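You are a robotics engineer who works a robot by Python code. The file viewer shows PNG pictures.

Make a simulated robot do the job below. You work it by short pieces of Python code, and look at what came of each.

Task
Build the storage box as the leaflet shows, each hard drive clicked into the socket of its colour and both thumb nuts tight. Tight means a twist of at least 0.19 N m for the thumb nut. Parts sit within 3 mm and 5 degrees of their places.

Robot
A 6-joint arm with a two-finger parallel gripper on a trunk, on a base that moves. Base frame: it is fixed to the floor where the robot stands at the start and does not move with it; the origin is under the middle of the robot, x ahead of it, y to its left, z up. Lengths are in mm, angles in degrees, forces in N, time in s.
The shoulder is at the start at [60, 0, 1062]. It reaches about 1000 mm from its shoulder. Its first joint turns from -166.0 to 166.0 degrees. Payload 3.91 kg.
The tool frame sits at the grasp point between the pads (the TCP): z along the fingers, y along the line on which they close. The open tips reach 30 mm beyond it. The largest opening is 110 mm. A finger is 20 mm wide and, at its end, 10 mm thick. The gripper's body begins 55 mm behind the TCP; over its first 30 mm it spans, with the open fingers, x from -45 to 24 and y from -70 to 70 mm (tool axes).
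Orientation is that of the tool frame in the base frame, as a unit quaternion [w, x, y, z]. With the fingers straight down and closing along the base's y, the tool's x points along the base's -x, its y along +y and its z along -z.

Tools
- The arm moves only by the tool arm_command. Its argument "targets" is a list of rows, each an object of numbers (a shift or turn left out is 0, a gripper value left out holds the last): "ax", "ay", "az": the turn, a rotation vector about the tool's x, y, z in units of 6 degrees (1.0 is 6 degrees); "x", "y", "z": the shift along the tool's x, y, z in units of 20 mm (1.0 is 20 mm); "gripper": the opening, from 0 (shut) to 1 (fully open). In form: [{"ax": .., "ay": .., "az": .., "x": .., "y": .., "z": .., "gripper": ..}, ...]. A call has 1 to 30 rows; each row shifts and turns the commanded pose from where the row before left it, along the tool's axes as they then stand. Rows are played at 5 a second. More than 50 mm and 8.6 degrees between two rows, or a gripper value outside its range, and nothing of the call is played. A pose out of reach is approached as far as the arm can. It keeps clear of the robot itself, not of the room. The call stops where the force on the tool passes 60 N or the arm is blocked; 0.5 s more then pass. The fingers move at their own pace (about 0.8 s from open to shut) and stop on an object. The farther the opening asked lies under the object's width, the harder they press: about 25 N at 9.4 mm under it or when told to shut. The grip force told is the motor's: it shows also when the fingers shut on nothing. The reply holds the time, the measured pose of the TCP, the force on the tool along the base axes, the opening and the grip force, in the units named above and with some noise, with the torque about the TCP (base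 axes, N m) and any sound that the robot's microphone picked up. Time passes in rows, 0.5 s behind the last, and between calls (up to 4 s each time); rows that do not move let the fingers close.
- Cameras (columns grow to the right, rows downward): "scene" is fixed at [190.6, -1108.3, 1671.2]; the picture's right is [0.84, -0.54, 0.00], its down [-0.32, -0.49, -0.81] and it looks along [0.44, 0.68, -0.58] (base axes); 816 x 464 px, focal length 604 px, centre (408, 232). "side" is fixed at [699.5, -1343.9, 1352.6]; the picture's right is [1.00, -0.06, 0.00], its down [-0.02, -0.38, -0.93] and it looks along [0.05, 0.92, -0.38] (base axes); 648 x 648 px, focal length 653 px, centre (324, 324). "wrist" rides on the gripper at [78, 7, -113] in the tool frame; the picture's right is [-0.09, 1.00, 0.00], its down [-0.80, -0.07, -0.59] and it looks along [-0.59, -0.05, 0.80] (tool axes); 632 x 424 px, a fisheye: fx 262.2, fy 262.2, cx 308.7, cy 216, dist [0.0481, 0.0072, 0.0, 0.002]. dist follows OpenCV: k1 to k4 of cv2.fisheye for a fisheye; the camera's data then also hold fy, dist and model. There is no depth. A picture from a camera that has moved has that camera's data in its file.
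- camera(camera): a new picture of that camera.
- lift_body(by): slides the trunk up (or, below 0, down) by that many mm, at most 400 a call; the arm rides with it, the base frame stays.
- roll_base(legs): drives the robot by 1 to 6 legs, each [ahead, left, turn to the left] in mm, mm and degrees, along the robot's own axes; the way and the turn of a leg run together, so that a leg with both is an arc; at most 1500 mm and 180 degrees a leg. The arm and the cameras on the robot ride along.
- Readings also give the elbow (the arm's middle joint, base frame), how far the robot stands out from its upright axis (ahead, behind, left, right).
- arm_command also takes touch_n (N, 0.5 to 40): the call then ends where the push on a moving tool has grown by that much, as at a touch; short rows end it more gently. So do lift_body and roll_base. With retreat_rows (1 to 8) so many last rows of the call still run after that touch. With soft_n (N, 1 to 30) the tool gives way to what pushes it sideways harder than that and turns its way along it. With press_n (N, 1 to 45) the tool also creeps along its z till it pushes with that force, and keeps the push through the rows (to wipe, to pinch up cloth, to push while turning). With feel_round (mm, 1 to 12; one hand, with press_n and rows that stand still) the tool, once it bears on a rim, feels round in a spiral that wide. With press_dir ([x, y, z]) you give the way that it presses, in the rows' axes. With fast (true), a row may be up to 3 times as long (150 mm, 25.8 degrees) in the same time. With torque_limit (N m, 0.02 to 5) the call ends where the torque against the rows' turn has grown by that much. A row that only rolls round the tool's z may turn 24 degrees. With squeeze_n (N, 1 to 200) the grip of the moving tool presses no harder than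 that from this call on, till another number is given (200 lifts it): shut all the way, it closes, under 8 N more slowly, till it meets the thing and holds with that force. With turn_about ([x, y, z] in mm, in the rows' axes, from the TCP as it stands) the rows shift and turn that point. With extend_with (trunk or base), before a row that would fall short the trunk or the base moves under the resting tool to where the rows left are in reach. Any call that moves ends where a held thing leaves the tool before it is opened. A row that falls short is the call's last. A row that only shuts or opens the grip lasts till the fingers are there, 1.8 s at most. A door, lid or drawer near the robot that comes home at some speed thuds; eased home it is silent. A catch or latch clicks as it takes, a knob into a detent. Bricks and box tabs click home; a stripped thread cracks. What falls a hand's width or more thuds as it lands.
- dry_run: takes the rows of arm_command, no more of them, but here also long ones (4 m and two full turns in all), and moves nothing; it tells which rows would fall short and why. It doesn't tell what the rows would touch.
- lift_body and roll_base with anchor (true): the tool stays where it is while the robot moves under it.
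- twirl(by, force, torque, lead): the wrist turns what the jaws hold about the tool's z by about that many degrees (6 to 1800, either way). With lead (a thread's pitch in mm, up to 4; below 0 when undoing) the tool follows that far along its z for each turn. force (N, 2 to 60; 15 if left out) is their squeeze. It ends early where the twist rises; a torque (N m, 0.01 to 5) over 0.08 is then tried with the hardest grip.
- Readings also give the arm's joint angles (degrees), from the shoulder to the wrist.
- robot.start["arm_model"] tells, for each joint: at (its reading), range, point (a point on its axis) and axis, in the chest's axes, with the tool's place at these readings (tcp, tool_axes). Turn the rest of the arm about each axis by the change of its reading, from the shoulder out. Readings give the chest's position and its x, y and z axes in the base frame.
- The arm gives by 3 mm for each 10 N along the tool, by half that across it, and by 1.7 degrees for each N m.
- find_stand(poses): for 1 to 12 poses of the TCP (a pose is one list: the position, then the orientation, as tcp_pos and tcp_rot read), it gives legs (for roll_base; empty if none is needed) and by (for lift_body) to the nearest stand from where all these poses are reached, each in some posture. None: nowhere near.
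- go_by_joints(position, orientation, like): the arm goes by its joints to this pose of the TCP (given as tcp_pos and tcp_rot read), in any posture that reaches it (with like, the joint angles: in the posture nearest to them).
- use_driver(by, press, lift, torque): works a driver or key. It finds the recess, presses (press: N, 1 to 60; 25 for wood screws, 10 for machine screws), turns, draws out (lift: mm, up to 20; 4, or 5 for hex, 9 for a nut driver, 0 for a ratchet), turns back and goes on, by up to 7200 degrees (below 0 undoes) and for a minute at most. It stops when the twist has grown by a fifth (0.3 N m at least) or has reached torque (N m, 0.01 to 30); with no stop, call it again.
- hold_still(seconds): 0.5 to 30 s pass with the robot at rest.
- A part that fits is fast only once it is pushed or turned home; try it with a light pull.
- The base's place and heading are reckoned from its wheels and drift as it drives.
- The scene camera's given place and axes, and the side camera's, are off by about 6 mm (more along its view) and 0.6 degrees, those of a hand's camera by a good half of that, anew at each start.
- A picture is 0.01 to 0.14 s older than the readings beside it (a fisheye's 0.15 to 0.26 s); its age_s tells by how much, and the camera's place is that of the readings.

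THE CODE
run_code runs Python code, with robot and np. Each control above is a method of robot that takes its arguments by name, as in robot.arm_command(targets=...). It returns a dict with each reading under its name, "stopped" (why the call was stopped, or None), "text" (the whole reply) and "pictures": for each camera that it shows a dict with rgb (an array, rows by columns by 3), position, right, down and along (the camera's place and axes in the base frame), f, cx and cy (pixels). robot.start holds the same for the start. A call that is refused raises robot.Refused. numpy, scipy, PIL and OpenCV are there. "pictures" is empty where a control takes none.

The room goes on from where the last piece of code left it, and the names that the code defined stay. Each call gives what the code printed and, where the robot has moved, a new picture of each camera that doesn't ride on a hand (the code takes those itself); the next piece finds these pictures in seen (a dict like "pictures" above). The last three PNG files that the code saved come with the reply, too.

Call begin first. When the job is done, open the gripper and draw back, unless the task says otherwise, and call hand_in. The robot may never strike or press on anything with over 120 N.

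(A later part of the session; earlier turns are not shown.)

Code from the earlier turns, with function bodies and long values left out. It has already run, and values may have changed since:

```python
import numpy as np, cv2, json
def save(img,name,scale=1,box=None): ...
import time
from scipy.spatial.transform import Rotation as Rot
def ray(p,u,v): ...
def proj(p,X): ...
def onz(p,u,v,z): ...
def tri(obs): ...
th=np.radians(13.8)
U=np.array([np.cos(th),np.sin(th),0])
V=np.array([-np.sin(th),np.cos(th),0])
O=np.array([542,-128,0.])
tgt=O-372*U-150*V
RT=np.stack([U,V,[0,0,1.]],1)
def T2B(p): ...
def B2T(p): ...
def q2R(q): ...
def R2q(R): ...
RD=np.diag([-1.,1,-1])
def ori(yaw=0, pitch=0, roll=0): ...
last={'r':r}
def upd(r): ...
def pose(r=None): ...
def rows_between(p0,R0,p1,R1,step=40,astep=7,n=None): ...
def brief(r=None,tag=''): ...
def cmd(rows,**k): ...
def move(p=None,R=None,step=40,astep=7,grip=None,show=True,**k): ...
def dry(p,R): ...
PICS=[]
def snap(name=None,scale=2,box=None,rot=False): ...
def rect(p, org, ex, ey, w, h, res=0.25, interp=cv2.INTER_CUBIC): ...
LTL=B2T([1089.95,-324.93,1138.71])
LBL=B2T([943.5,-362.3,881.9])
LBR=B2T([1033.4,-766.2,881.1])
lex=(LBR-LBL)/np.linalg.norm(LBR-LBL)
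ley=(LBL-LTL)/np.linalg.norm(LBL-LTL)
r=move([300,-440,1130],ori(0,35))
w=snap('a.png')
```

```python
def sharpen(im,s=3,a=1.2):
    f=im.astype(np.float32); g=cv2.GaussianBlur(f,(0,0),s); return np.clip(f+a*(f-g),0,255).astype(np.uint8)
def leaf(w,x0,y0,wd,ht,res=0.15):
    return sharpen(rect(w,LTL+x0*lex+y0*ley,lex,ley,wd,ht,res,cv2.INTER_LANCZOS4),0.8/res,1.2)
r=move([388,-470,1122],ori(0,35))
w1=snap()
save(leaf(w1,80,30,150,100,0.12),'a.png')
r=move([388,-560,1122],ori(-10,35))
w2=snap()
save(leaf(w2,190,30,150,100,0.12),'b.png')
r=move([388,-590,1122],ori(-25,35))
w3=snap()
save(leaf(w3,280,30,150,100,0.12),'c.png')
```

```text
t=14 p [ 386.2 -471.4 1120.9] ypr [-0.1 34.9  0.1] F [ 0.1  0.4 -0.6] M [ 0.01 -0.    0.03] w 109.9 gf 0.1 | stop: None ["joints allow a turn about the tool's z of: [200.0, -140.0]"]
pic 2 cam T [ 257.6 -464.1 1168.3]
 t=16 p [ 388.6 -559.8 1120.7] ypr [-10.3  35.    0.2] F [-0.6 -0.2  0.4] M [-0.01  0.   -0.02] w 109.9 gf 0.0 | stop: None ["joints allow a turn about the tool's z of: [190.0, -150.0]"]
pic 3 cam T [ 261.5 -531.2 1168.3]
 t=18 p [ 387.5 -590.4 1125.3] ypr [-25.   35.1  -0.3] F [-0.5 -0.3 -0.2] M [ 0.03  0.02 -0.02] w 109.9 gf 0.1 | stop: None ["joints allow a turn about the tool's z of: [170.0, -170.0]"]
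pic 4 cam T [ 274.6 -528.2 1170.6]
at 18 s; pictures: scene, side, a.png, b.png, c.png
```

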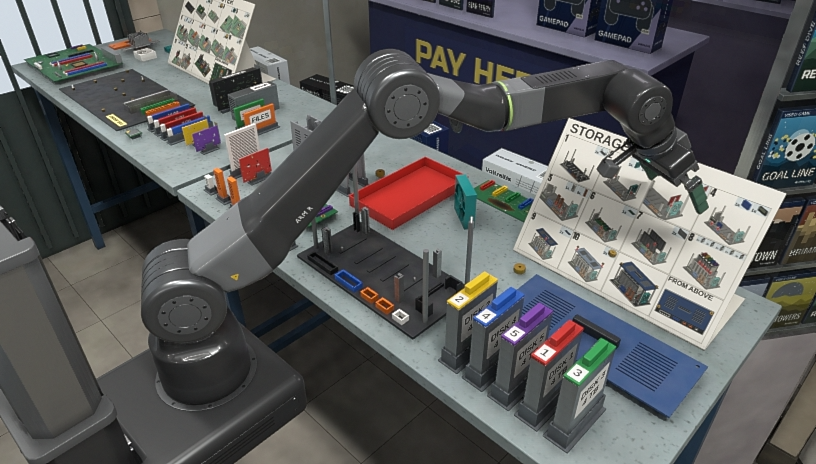

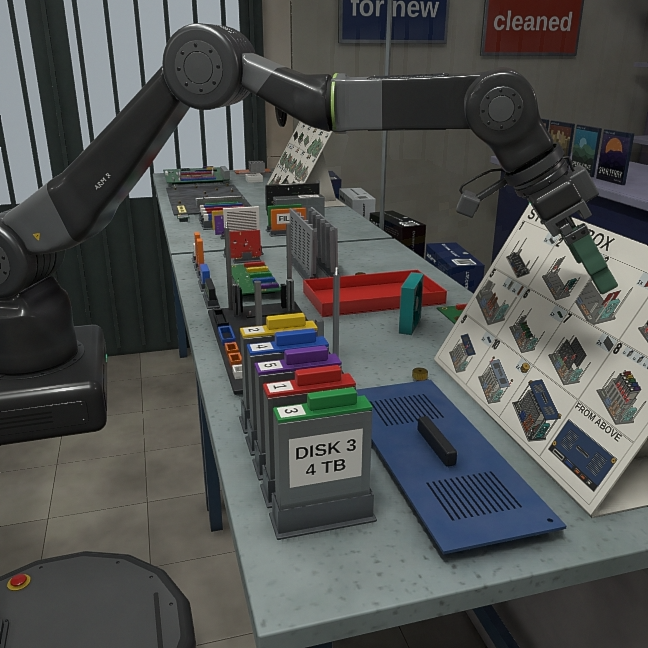

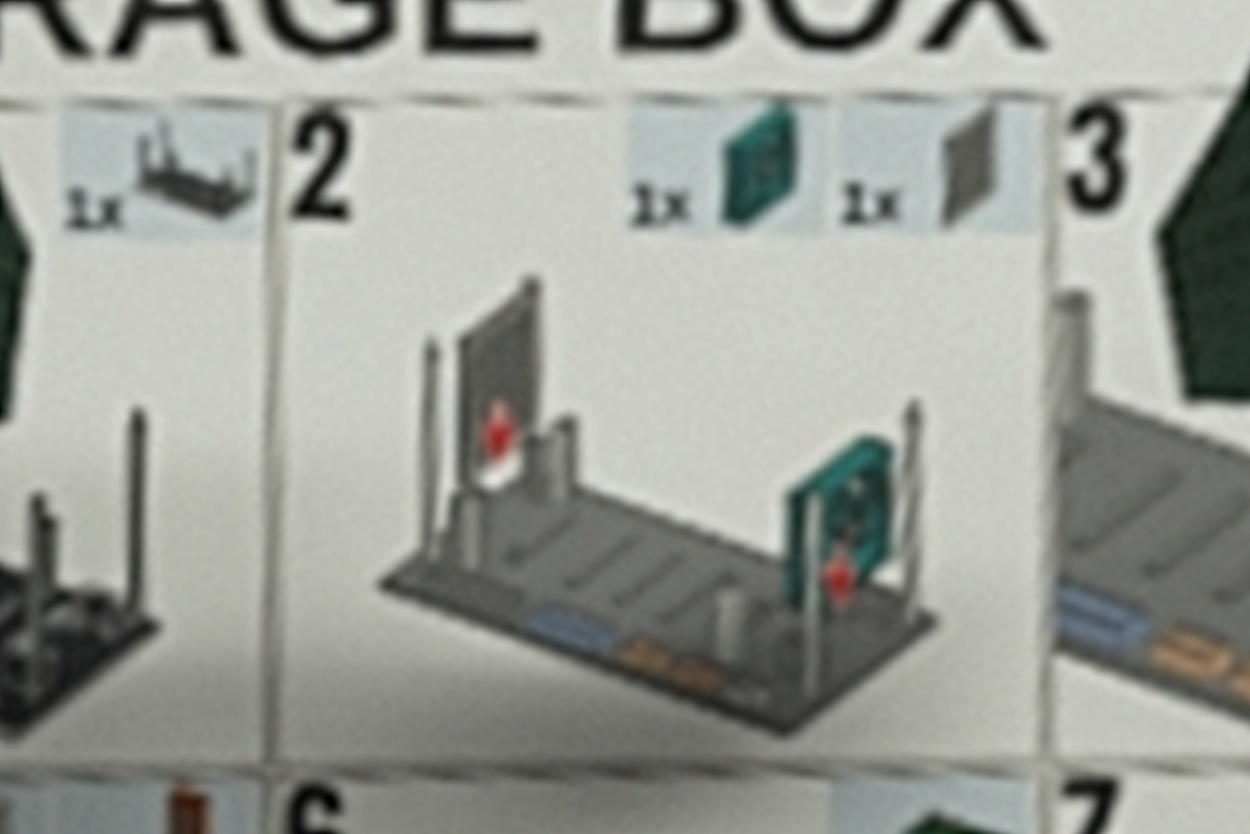

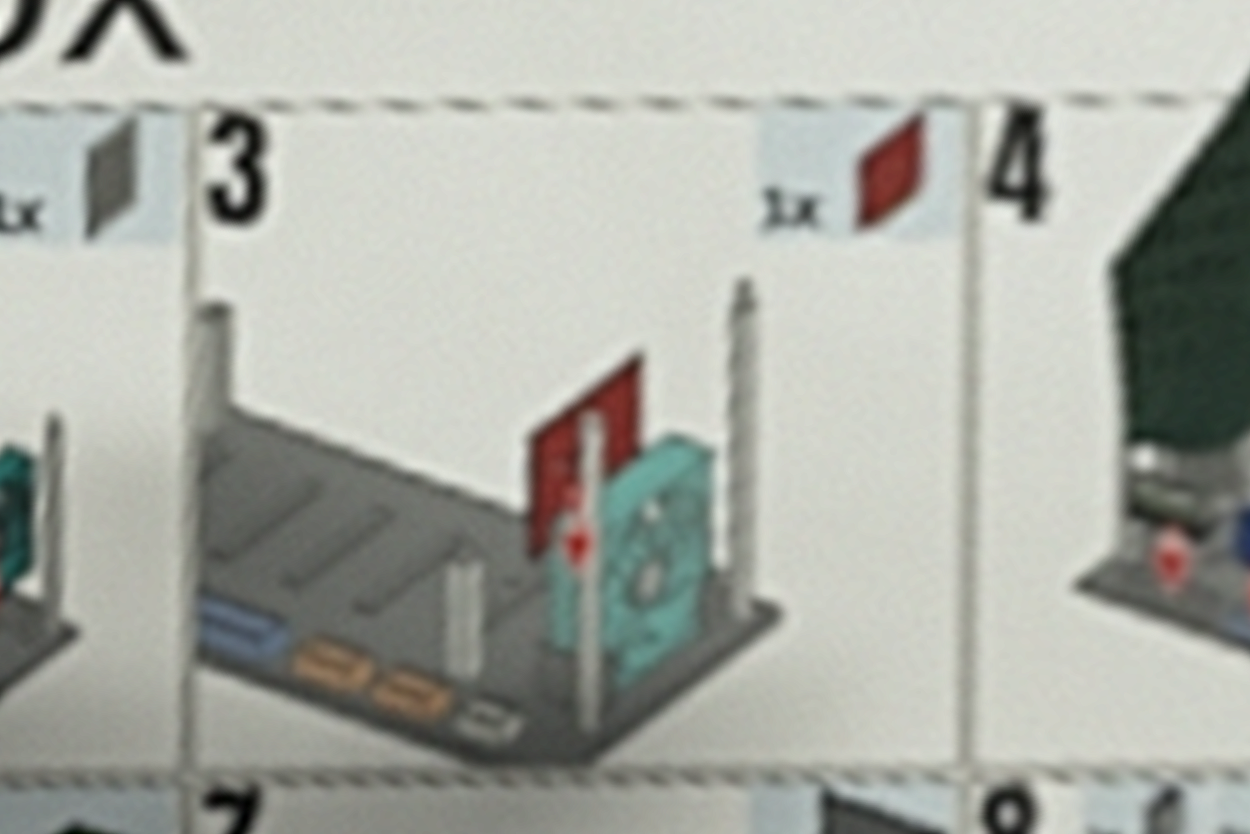

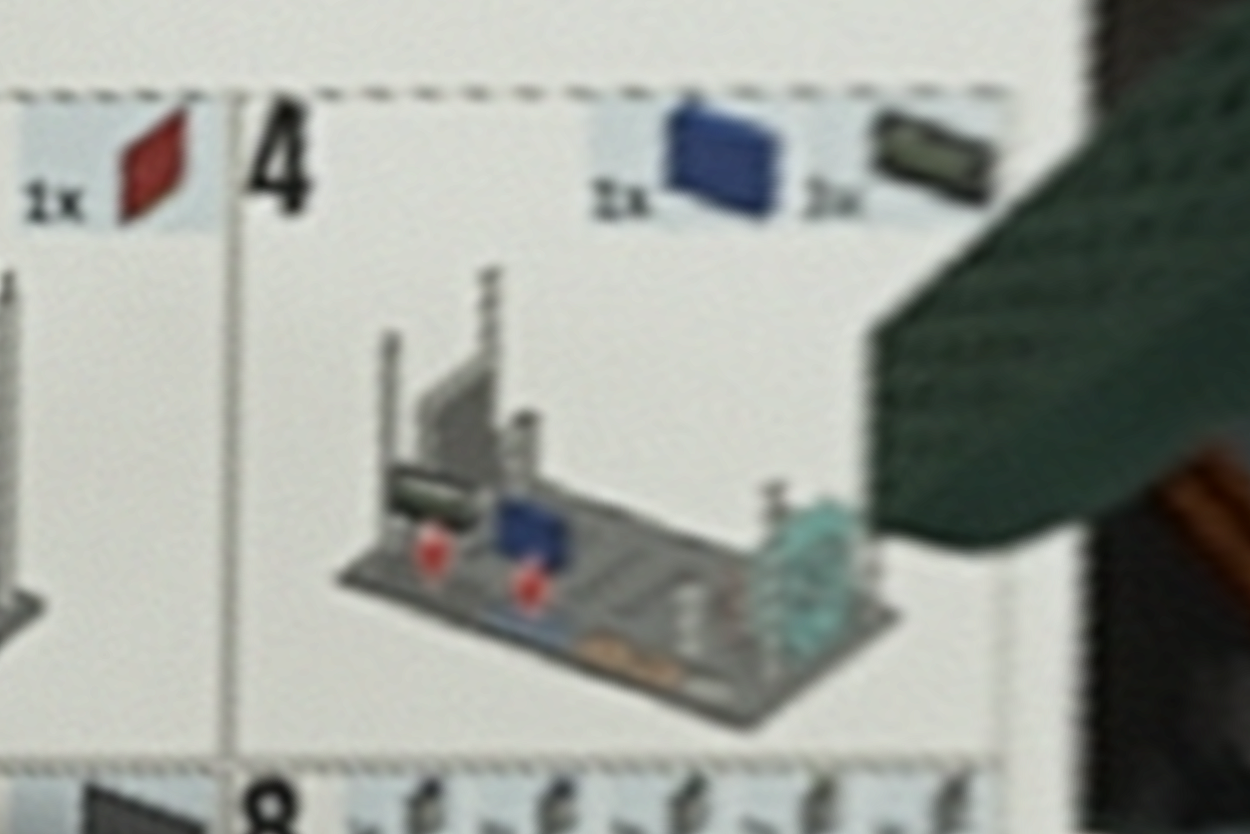

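```python
r=move([348,-610,1058],ori(-25,35))
w1=snap()
save(leaf(w1,270,110,150,100,0.12),'a.png')
r=move([348,-530,1058],ori(0,35))
w2=snap()
save(leaf(w2,110,110,200,100,0.14),'b.png')
r=move([350,-420,1068],ori(10,35))
w3=snap()
save(leaf(w3,0,110,150,100,0.12),'c.png')
```

```text
t=19 p [ 347.5 -608.5 1058.3] ypr [-25.3  35.3   0.3] F [-1.   1.1 -1. ] M [-0.01  0.02 -0.06] w 109.9 gf 0.0 | stop: None ["joints allow a turn about the tool's z of: [180.0, -160.0]"]
pic 5 cam T [ 233.  -548.7 1104.3]
 t=21 p [ 349.4 -528.5 1060.3] ypr [ 0.3 34.6 -0.1] F [-0.1  0.2  0.2] M [ 0.    0.   -0.05] w 109.9 gf 0.1 | stop: None ["joints allow a turn about the tool's z of: [210.0, -130.0]"]
pic 6 cam T [ 218.9 -522.1 1105.9]
 t=22 p [ 349.8 -418.  1066.2] ypr [10.3 35.4 -0.3] F [ 0.4 -0.1  0.6] M [ 0.01  0.01 -0.04] w 109.9 gf 0.1 | stop: None ["joints allow a turn about the tool's z of: [210.0, -120.0]"]
pic 7 cam T [ 220.  -434.9 1111.2]
at 23 s; pictures: scene, side, a.png, b.png, c.png
```

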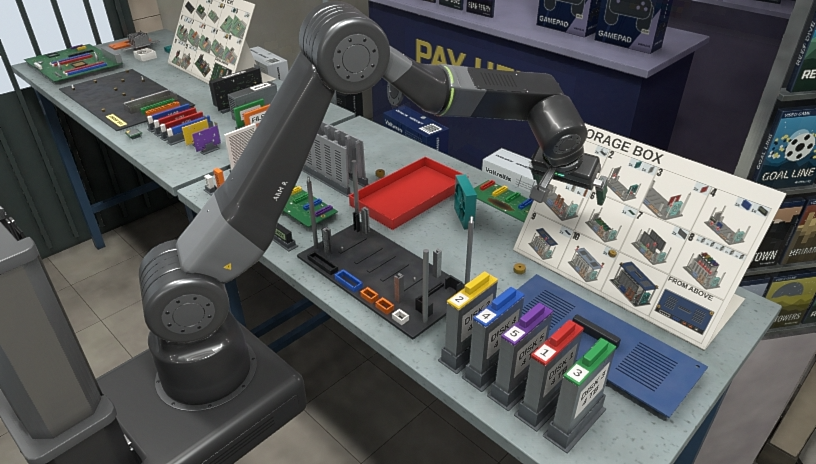

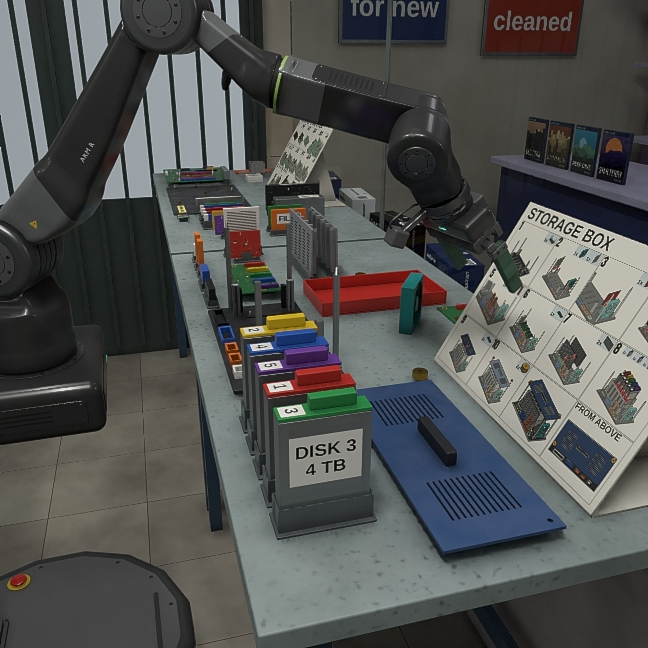

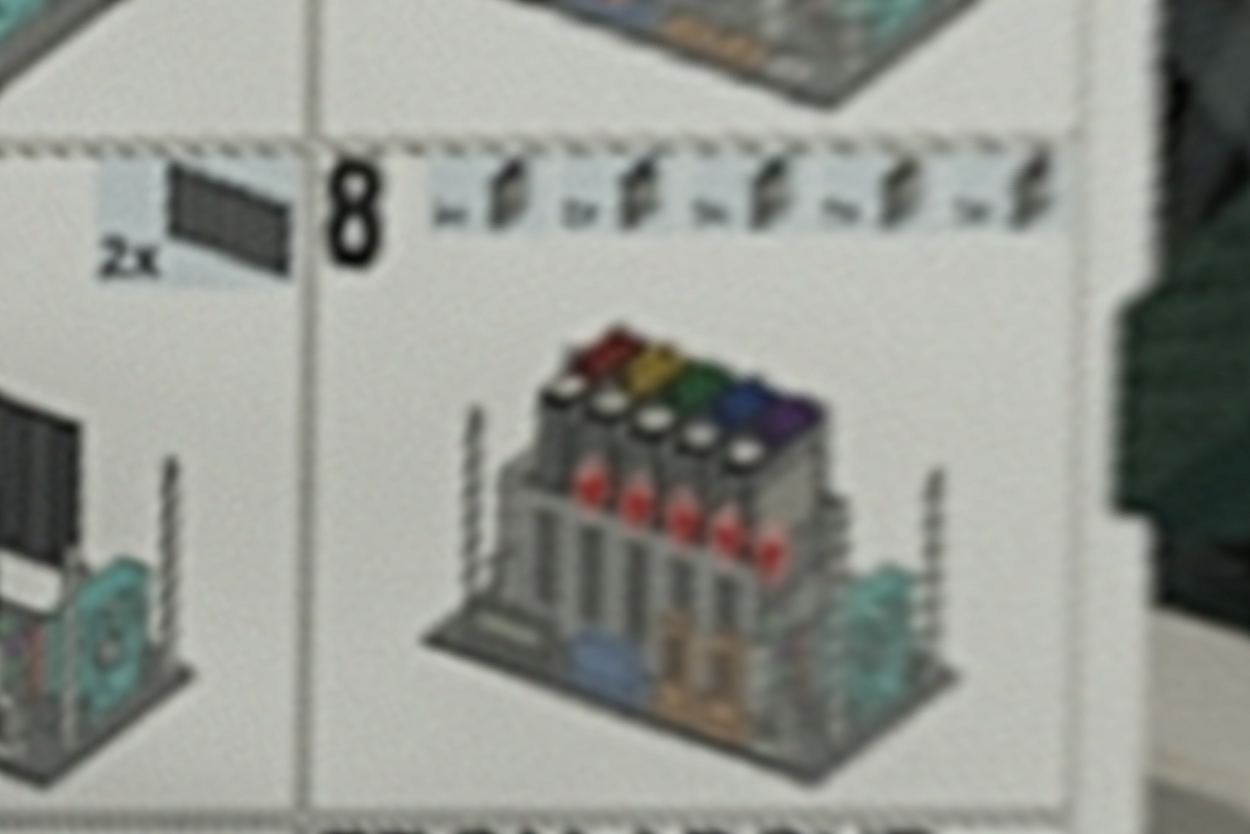

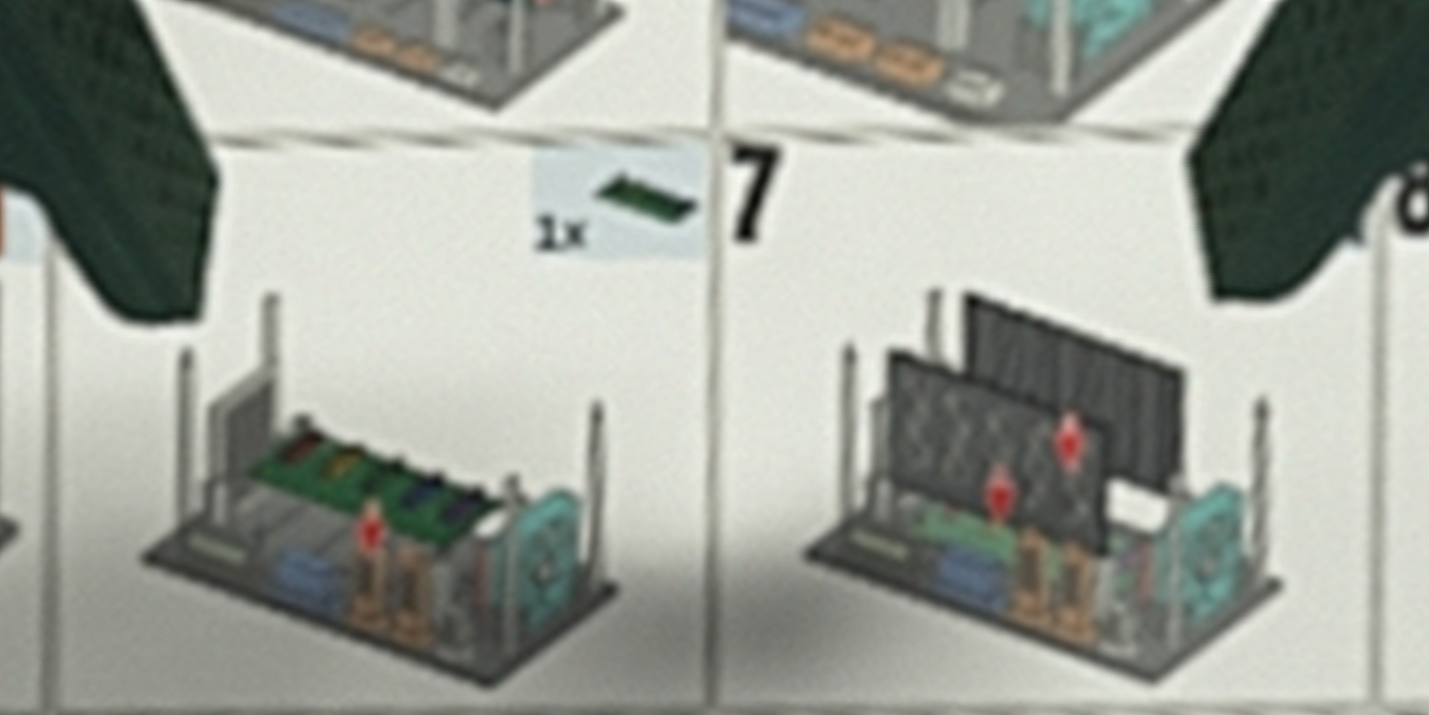

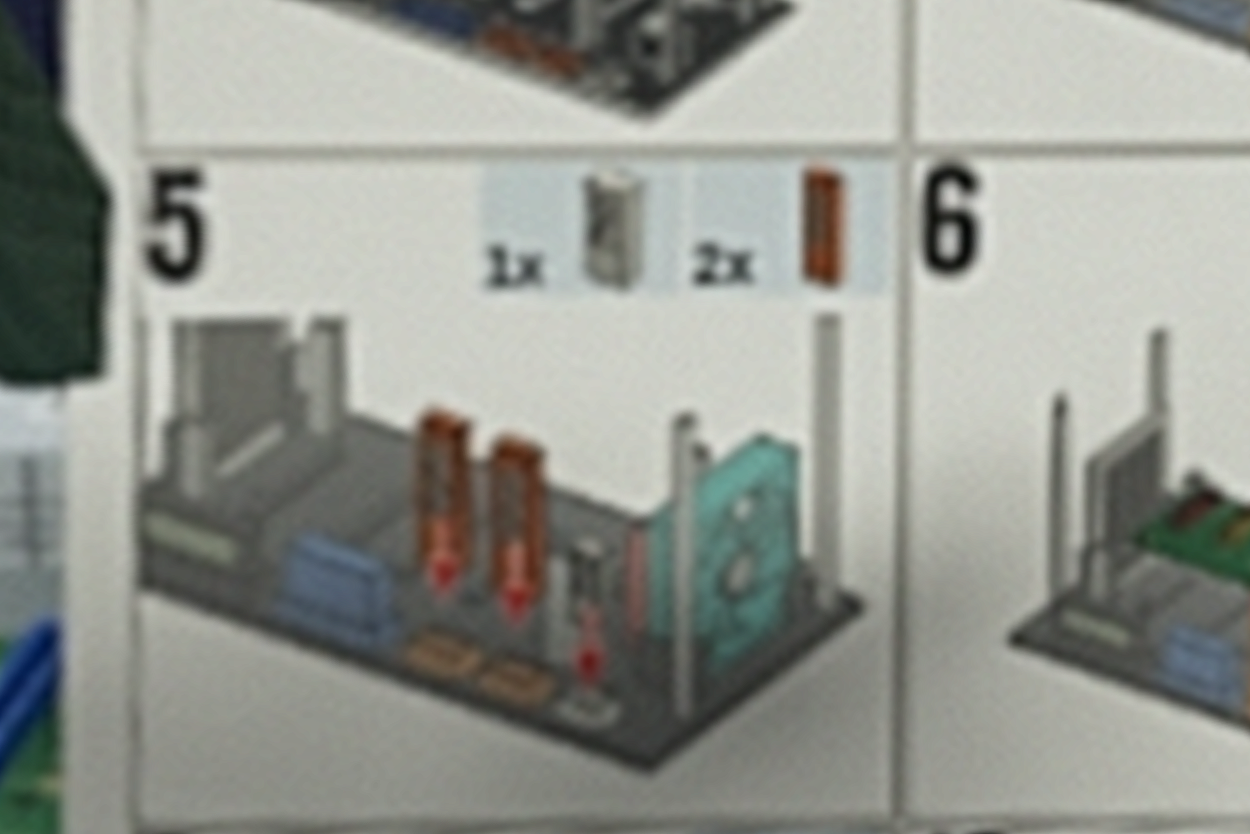

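```python
r=move([315,-480,1060],ori(0,25))
r=move([305,-490,985],ori(0,30))
w1=snap()
save(leaf(w1,0,195,220,100,0.15),'a.png')
r=move([305,-600,985],ori(-15,30))
w2=snap()
save(leaf(w2,195,195,220,100,0.15),'b.png')
r=move([300,-560,1150],ori(0,20))
```

```text
t=24 p [ 317.3 -482.2 1061.1] ypr [ 0.  24.8  0.1] F [-0.3  0.5  0.2] M [ 0.02 -0.03  0.03] w 109.9 gf 0.1 | stop: None ["joints allow a turn about the tool's z of: [200.0, -140.0]"]
 t=25 p [ 303.6 -490.7  984.3] ypr [ 0.2 30.1 -0.4] F [0.3 0.3 0.2] M [-0.   -0.02 -0.01] w 109.9 gf 0.1 | stop: None ["joints allow a turn about the tool's z of: [210.0, -130.0]"]
pic 8 cam T [ 179.3 -483.4 1041.9]
 t=26 p [ 305.5 -598.4  982.4] ypr [-15.4  29.6   0.5] F [ 0.4  0.4 -0.7] M [-0.01  0.02 -0.01] w 109.9 gf 0.1 | stop: None ["joints allow a turn about the tool's z of: [190.0, -140.0]"]
pic 9 cam T [ 187.6 -560.  1040.8]
 t=28 p [ 295.6 -558.8 1150.8] ypr [-0.2 20.1 -0.3] F [ 0.4 -0.9  0.1] M [ 0.01  0.04 -0.01] w 109.9 gf 0.0 | stop: None ["joints allow a turn about the tool's z of: [200.0, -140.0]"]
at 28 s; pictures: scene, side, a.png, b.png
```

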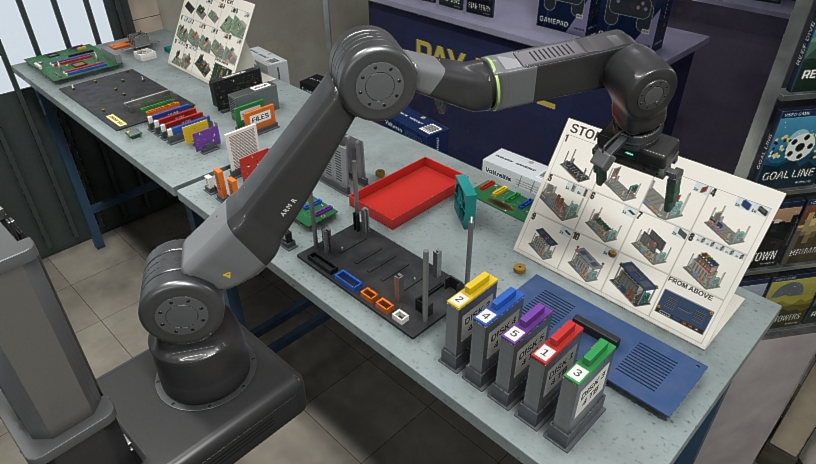

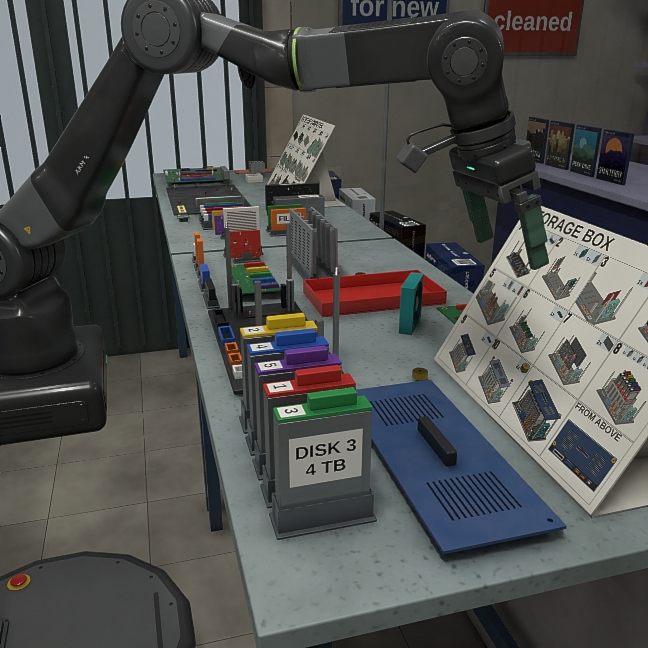

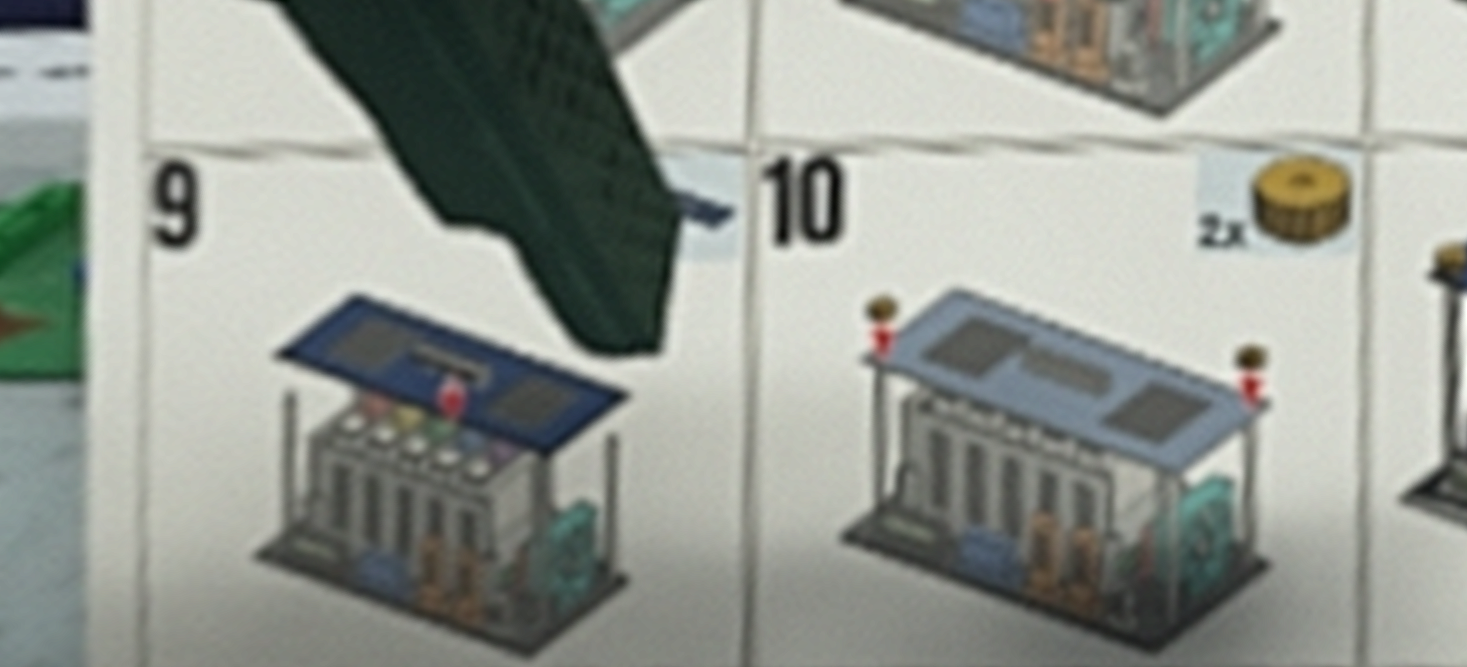

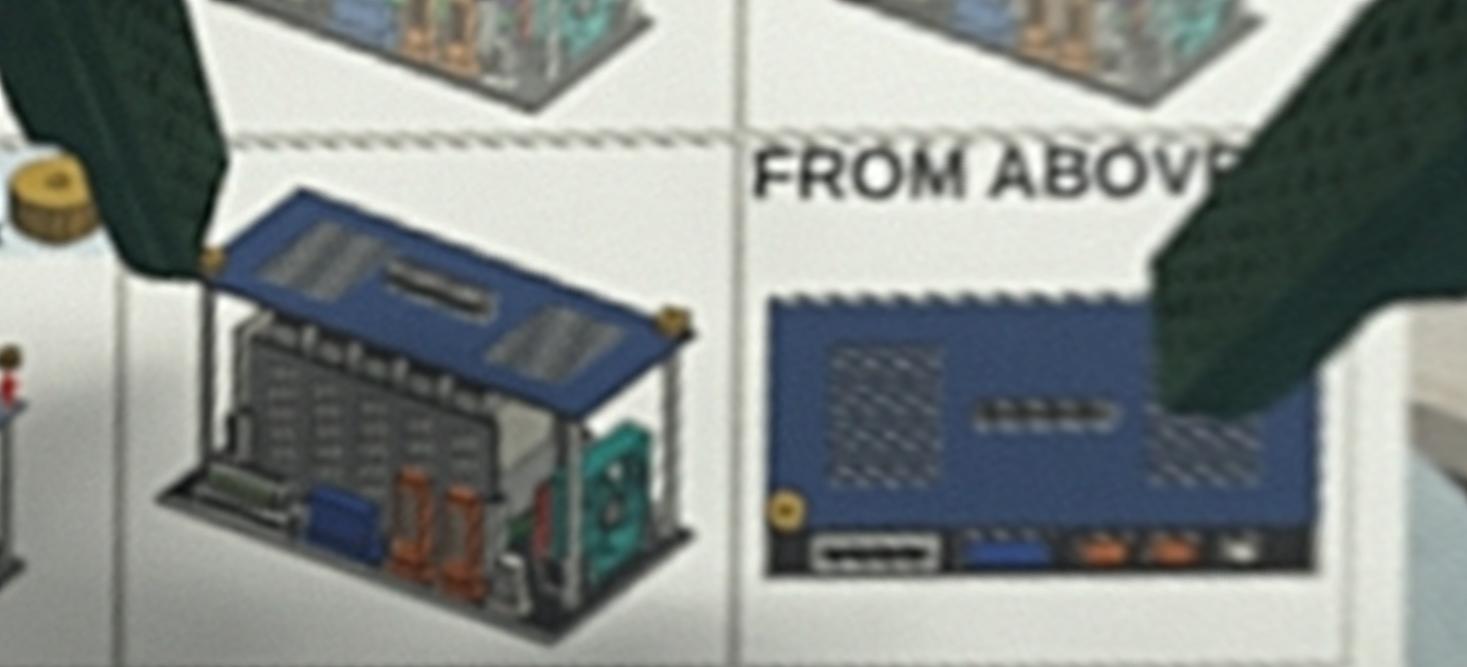

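```python
views=[([150,-560,1130],0,0),([130,-360,1130],0,0),([130,-170,1130],0,0),([130,0,1130],0,0),([130,200,1130],0,0),([260,180,1130],0,0),([280,0,1130],0,0),([280,-200,1130],0,0)]
for p,y,pt in views:
    move(p,ori(y,pt),show=False); snap()
def top(w,u0,u1,v0,v1,z,res=0.25):
    # picture: up = +u (away), right = -v ; pixel (x,y) -> v=v1-x*res, u=u1-y*res
    return rect(w,[u1,v1,z],[0,-1,0],[-1,0,0],v1-v0,u1-u0,res)
save(top(PICS[12],-40,260,-400,40,884,0.33),'a.png')
save(top(PICS[14],-40,360,0,460,884,0.36),'b.png')
save(top(PICS[10],-60,340,-800,-340,884,0.36),'c.png')
```

```text
pic 10 cam T [  72.9 -554.1 1241.4]
pic 11 cam T [  50.7 -356.9 1241.4]
pic 12 cam T [  52.4 -160.3 1243.8]
pic 13 cam T [  49.9    5.3 1242.8]
pic 14 cam T [  49.4  205.9 1243.4]
pic 15 cam T [ 181.9  185.9 1240.2]
pic 16 cam T [ 199.6    4.2 1244.5]
pic 17 cam T [ 201.2 -192.9 1241.6]
at 45 s; pictures: scene, side, a.png, b.png, c.png
```

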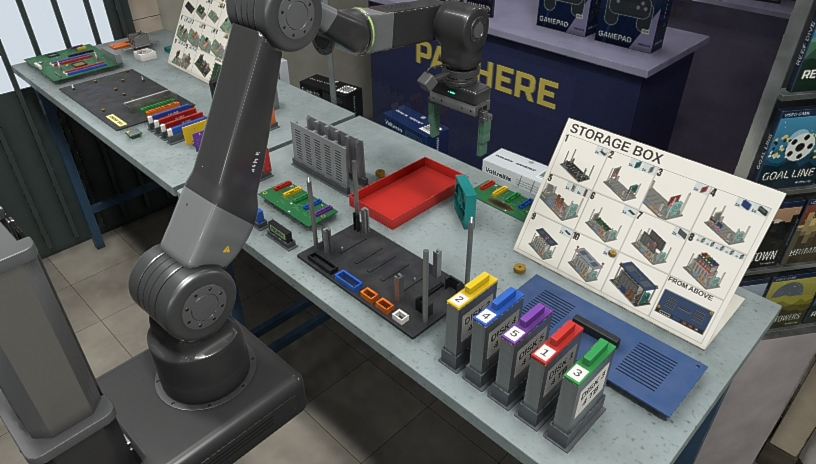

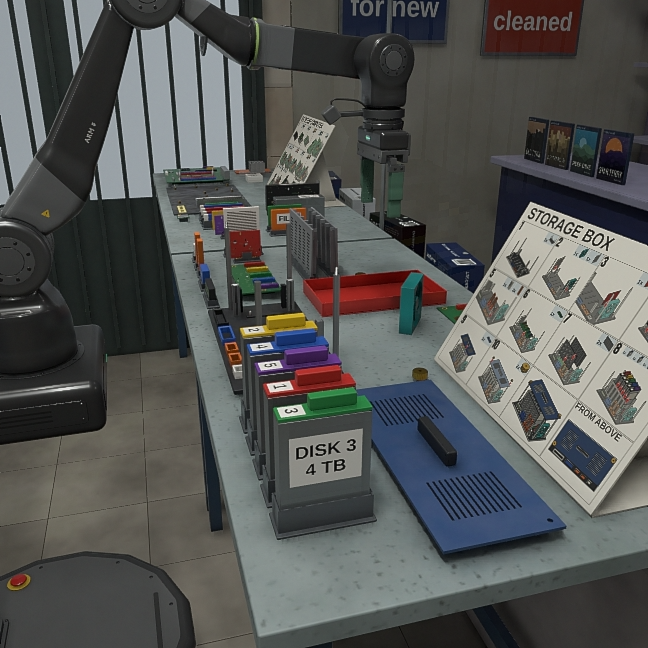

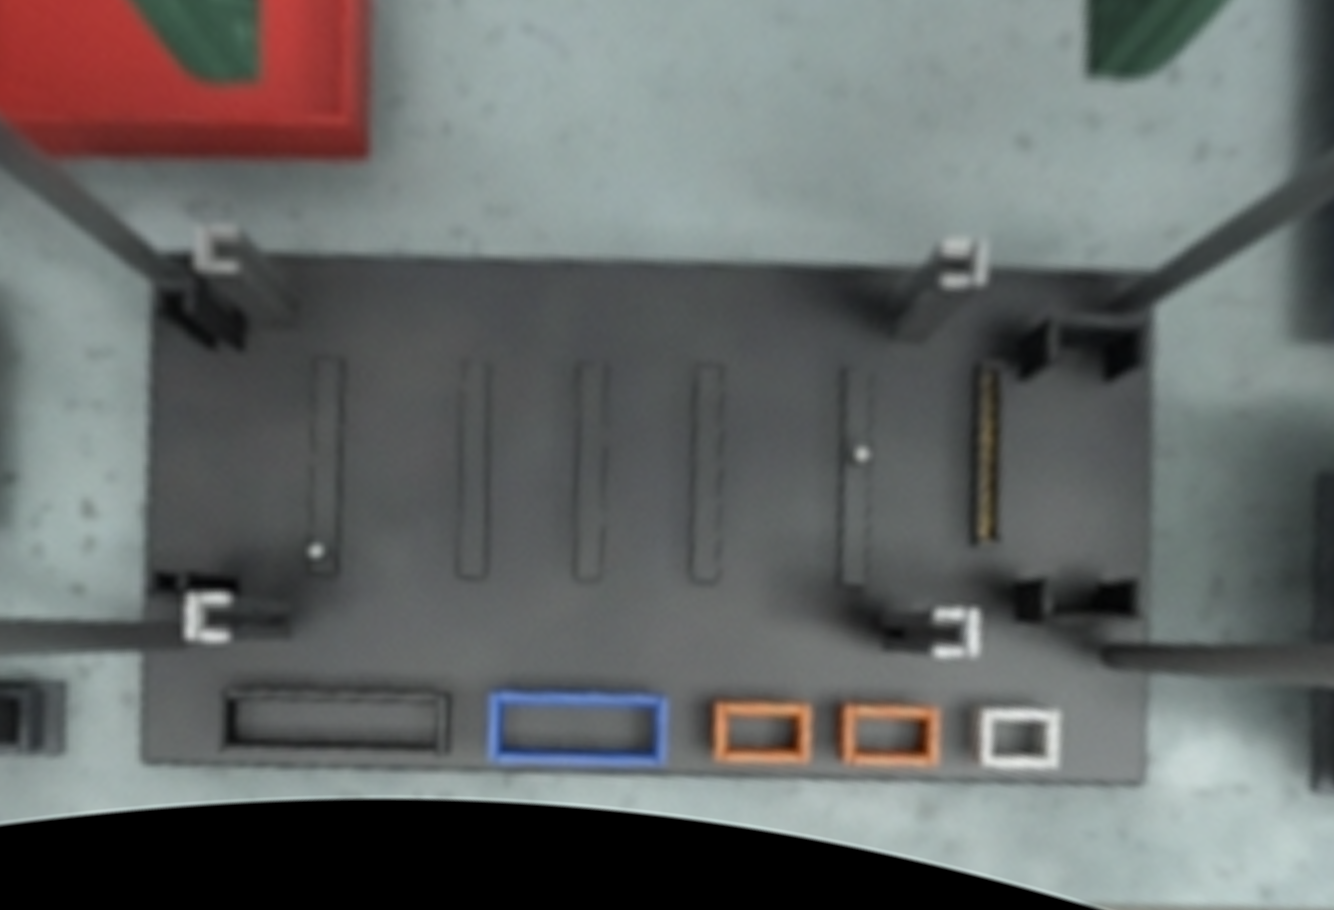

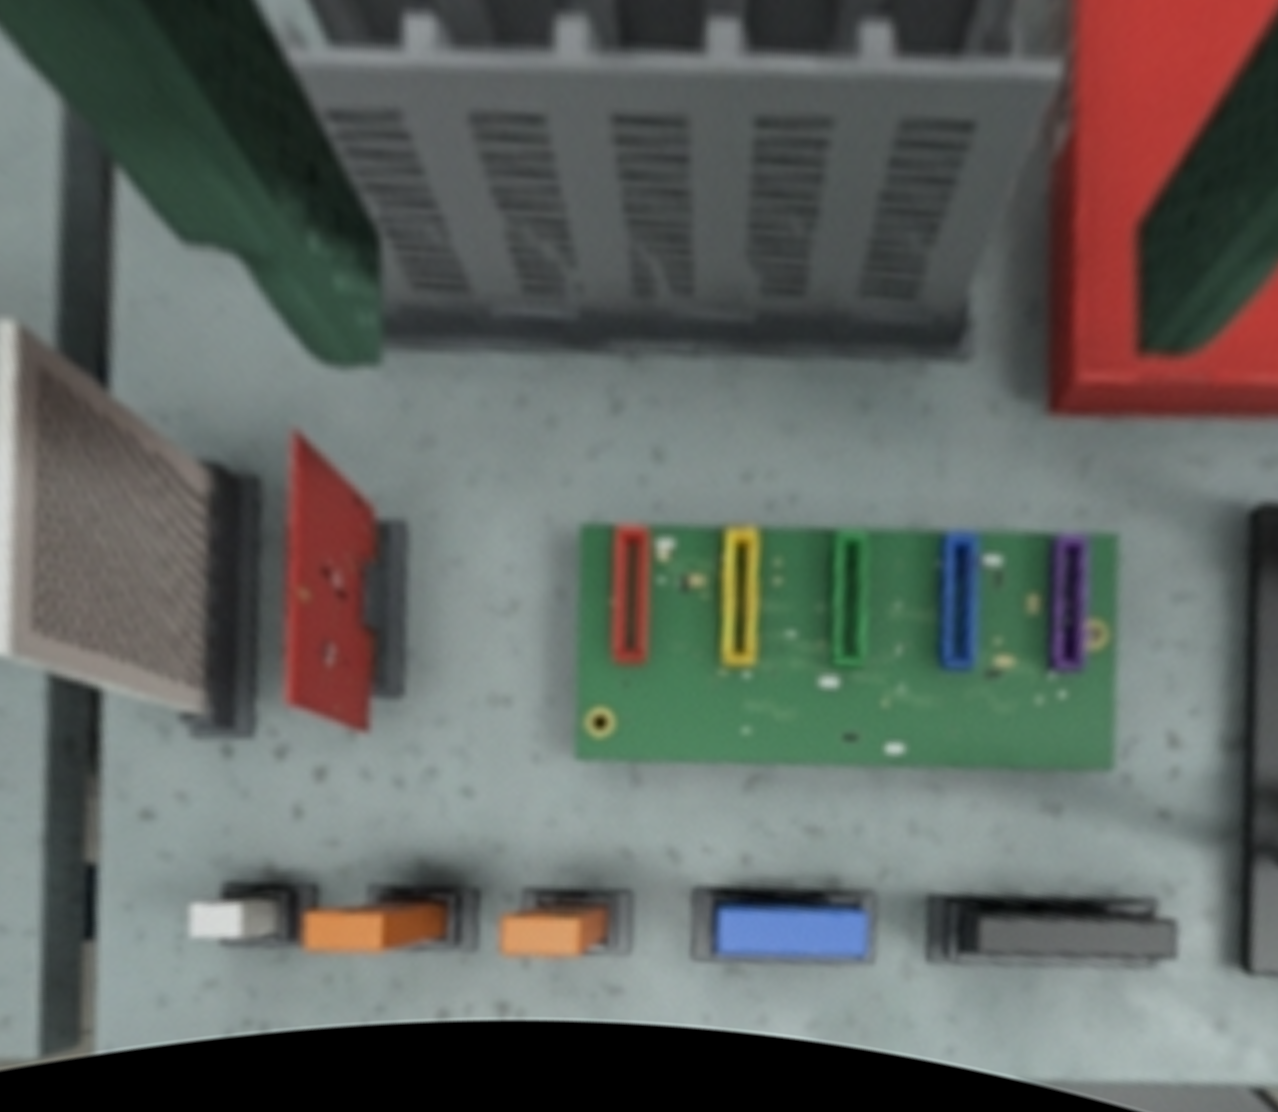

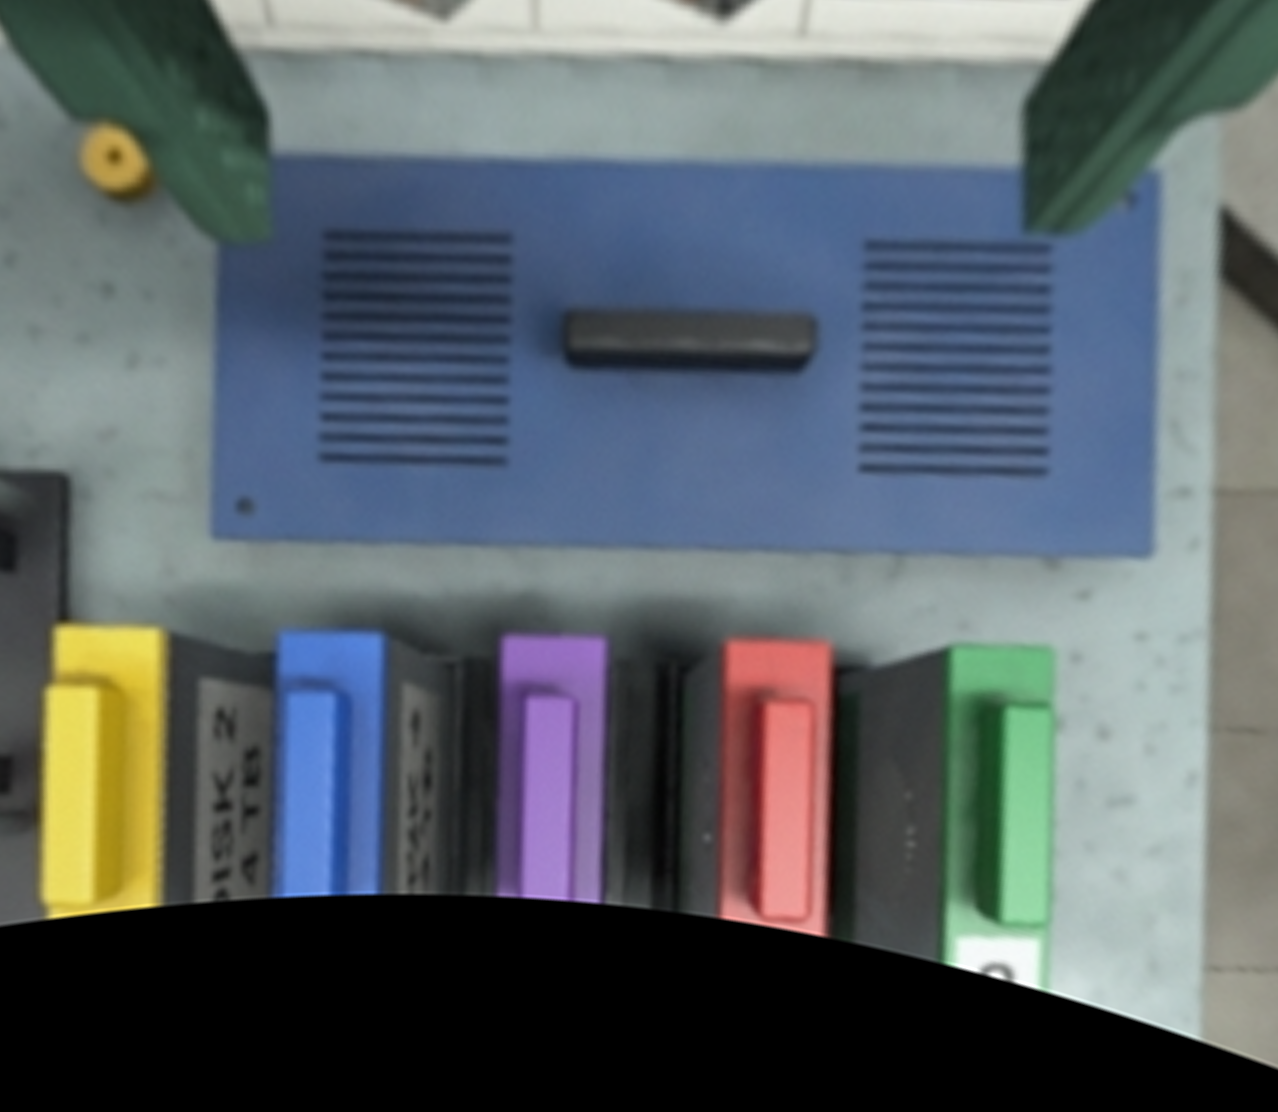

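```python
move([168,150,1130],ori(0),show=False)
move([168,150,1000],ori(0))
t0=time.time()
L=[];ims=[]
for i in range(6):
    r=upd(robot.hold_still(seconds=0.5)); c=robot.camera(camera='wrist'); w=c['pictures']['wrist']
    print(r['tcp_pos'],r['tcp_rot'],r['joint angles'],w['position'],w['along'],r['chest position'], r['robot x, y, heading']); ims.append(w['rgb'].astype(float))
print(time.time()-t0, c['text'], c['taken'])
print(np.std(ims,0).mean())
print(w['right'].tolist(),w['down'].tolist())
save(np.mean(ims,0).astype(np.uint8),'a.png',2)
```

```text
t=50 p [ 167.8  150.3 1001.4] ypr [ 0.1 -0.1 -0.2] F [-0.2 -0.3 -0.2] M [0.02 0.   0.  ] w 109.9 gf 0.0 | stop: None ["joints allow a turn about the tool's z of: [130.0, -210.0]"]
[669.2, 58.4, 1001.7] [-0.001, -0.121, 0.993, -0.001] [-39.0, 43.1, 0.0, 72.9, 0.1, 64.1, 38.6] [ 591.6   46.6 1113.9] [ 0.59  0.09 -0.81] [220.7, -359.3, 1062.5] [217.7, -358.6, 13.5]
[669.2, 58.3, 1001.8] [-0.001, -0.121, 0.993, -0.001] [-39.0, 43.1, 0.0, 72.9, 0.1, 64.1, 38.6] [ 591.6   46.6 1114. ] [ 0.59  0.09 -0.81] [220.7, -359.3, 1062.5] [217.7, -358.6, 13.5]
[669.2, 58.3, 1001.8] [-0.001, -0.121, 0.993, -0.001] [-39.0, 43.1, 0.0, 72.9, 0.1, 64.1, 38.6] [ 591.5   46.6 1114. ] [ 0.59  0.09 -0.81] [220.7, -359.3, 1062.5] [217.7, -358.6, 13.5]
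[669.2, 58.3, 1001.8] [-0.001, -0.121, 0.993, -0.001] [-39.0, 43.1, 0.0, 72.9, 0.1, 64.1, 38.6] [ 591.5   46.6 1114. ] [ 0.59  0.09 -0.81] [220.7, -359.3, 1062.5] [217.7, -358.6, 13.5]
[669.2, 58.3, 1001.8] [-0.001, -0.121, 0.993, -0.001] [-39.0, 43.1, 0.0, 72.9, 0.1, 64.1, 38.6] [ 591.5   46.6 1114. ] [ 0.59  0.09 -0.81] [220.7, -359.3, 1062.5] [217.7, -358.6, 13.5]
[669.2, 58.3, 1001.8] [-0.001, -0.121, 0.993, -0.001] [-39.0, 43.1, 0.0, 72.9, 0.1, 64.1, 38.6] [ 591.5   46.6 1114. ] [ 0.59  0.09 -0.81] [220.7, -359.3, 1062.5] [217.7, -358.6, 13.5]
12.808680057525635 taken 
4.475500124514965
[-0.1541, 0.9881, 0.0] [0.7955, 0.124, 0.5932]
at 53 s; pictures: scene, side, a.png
```

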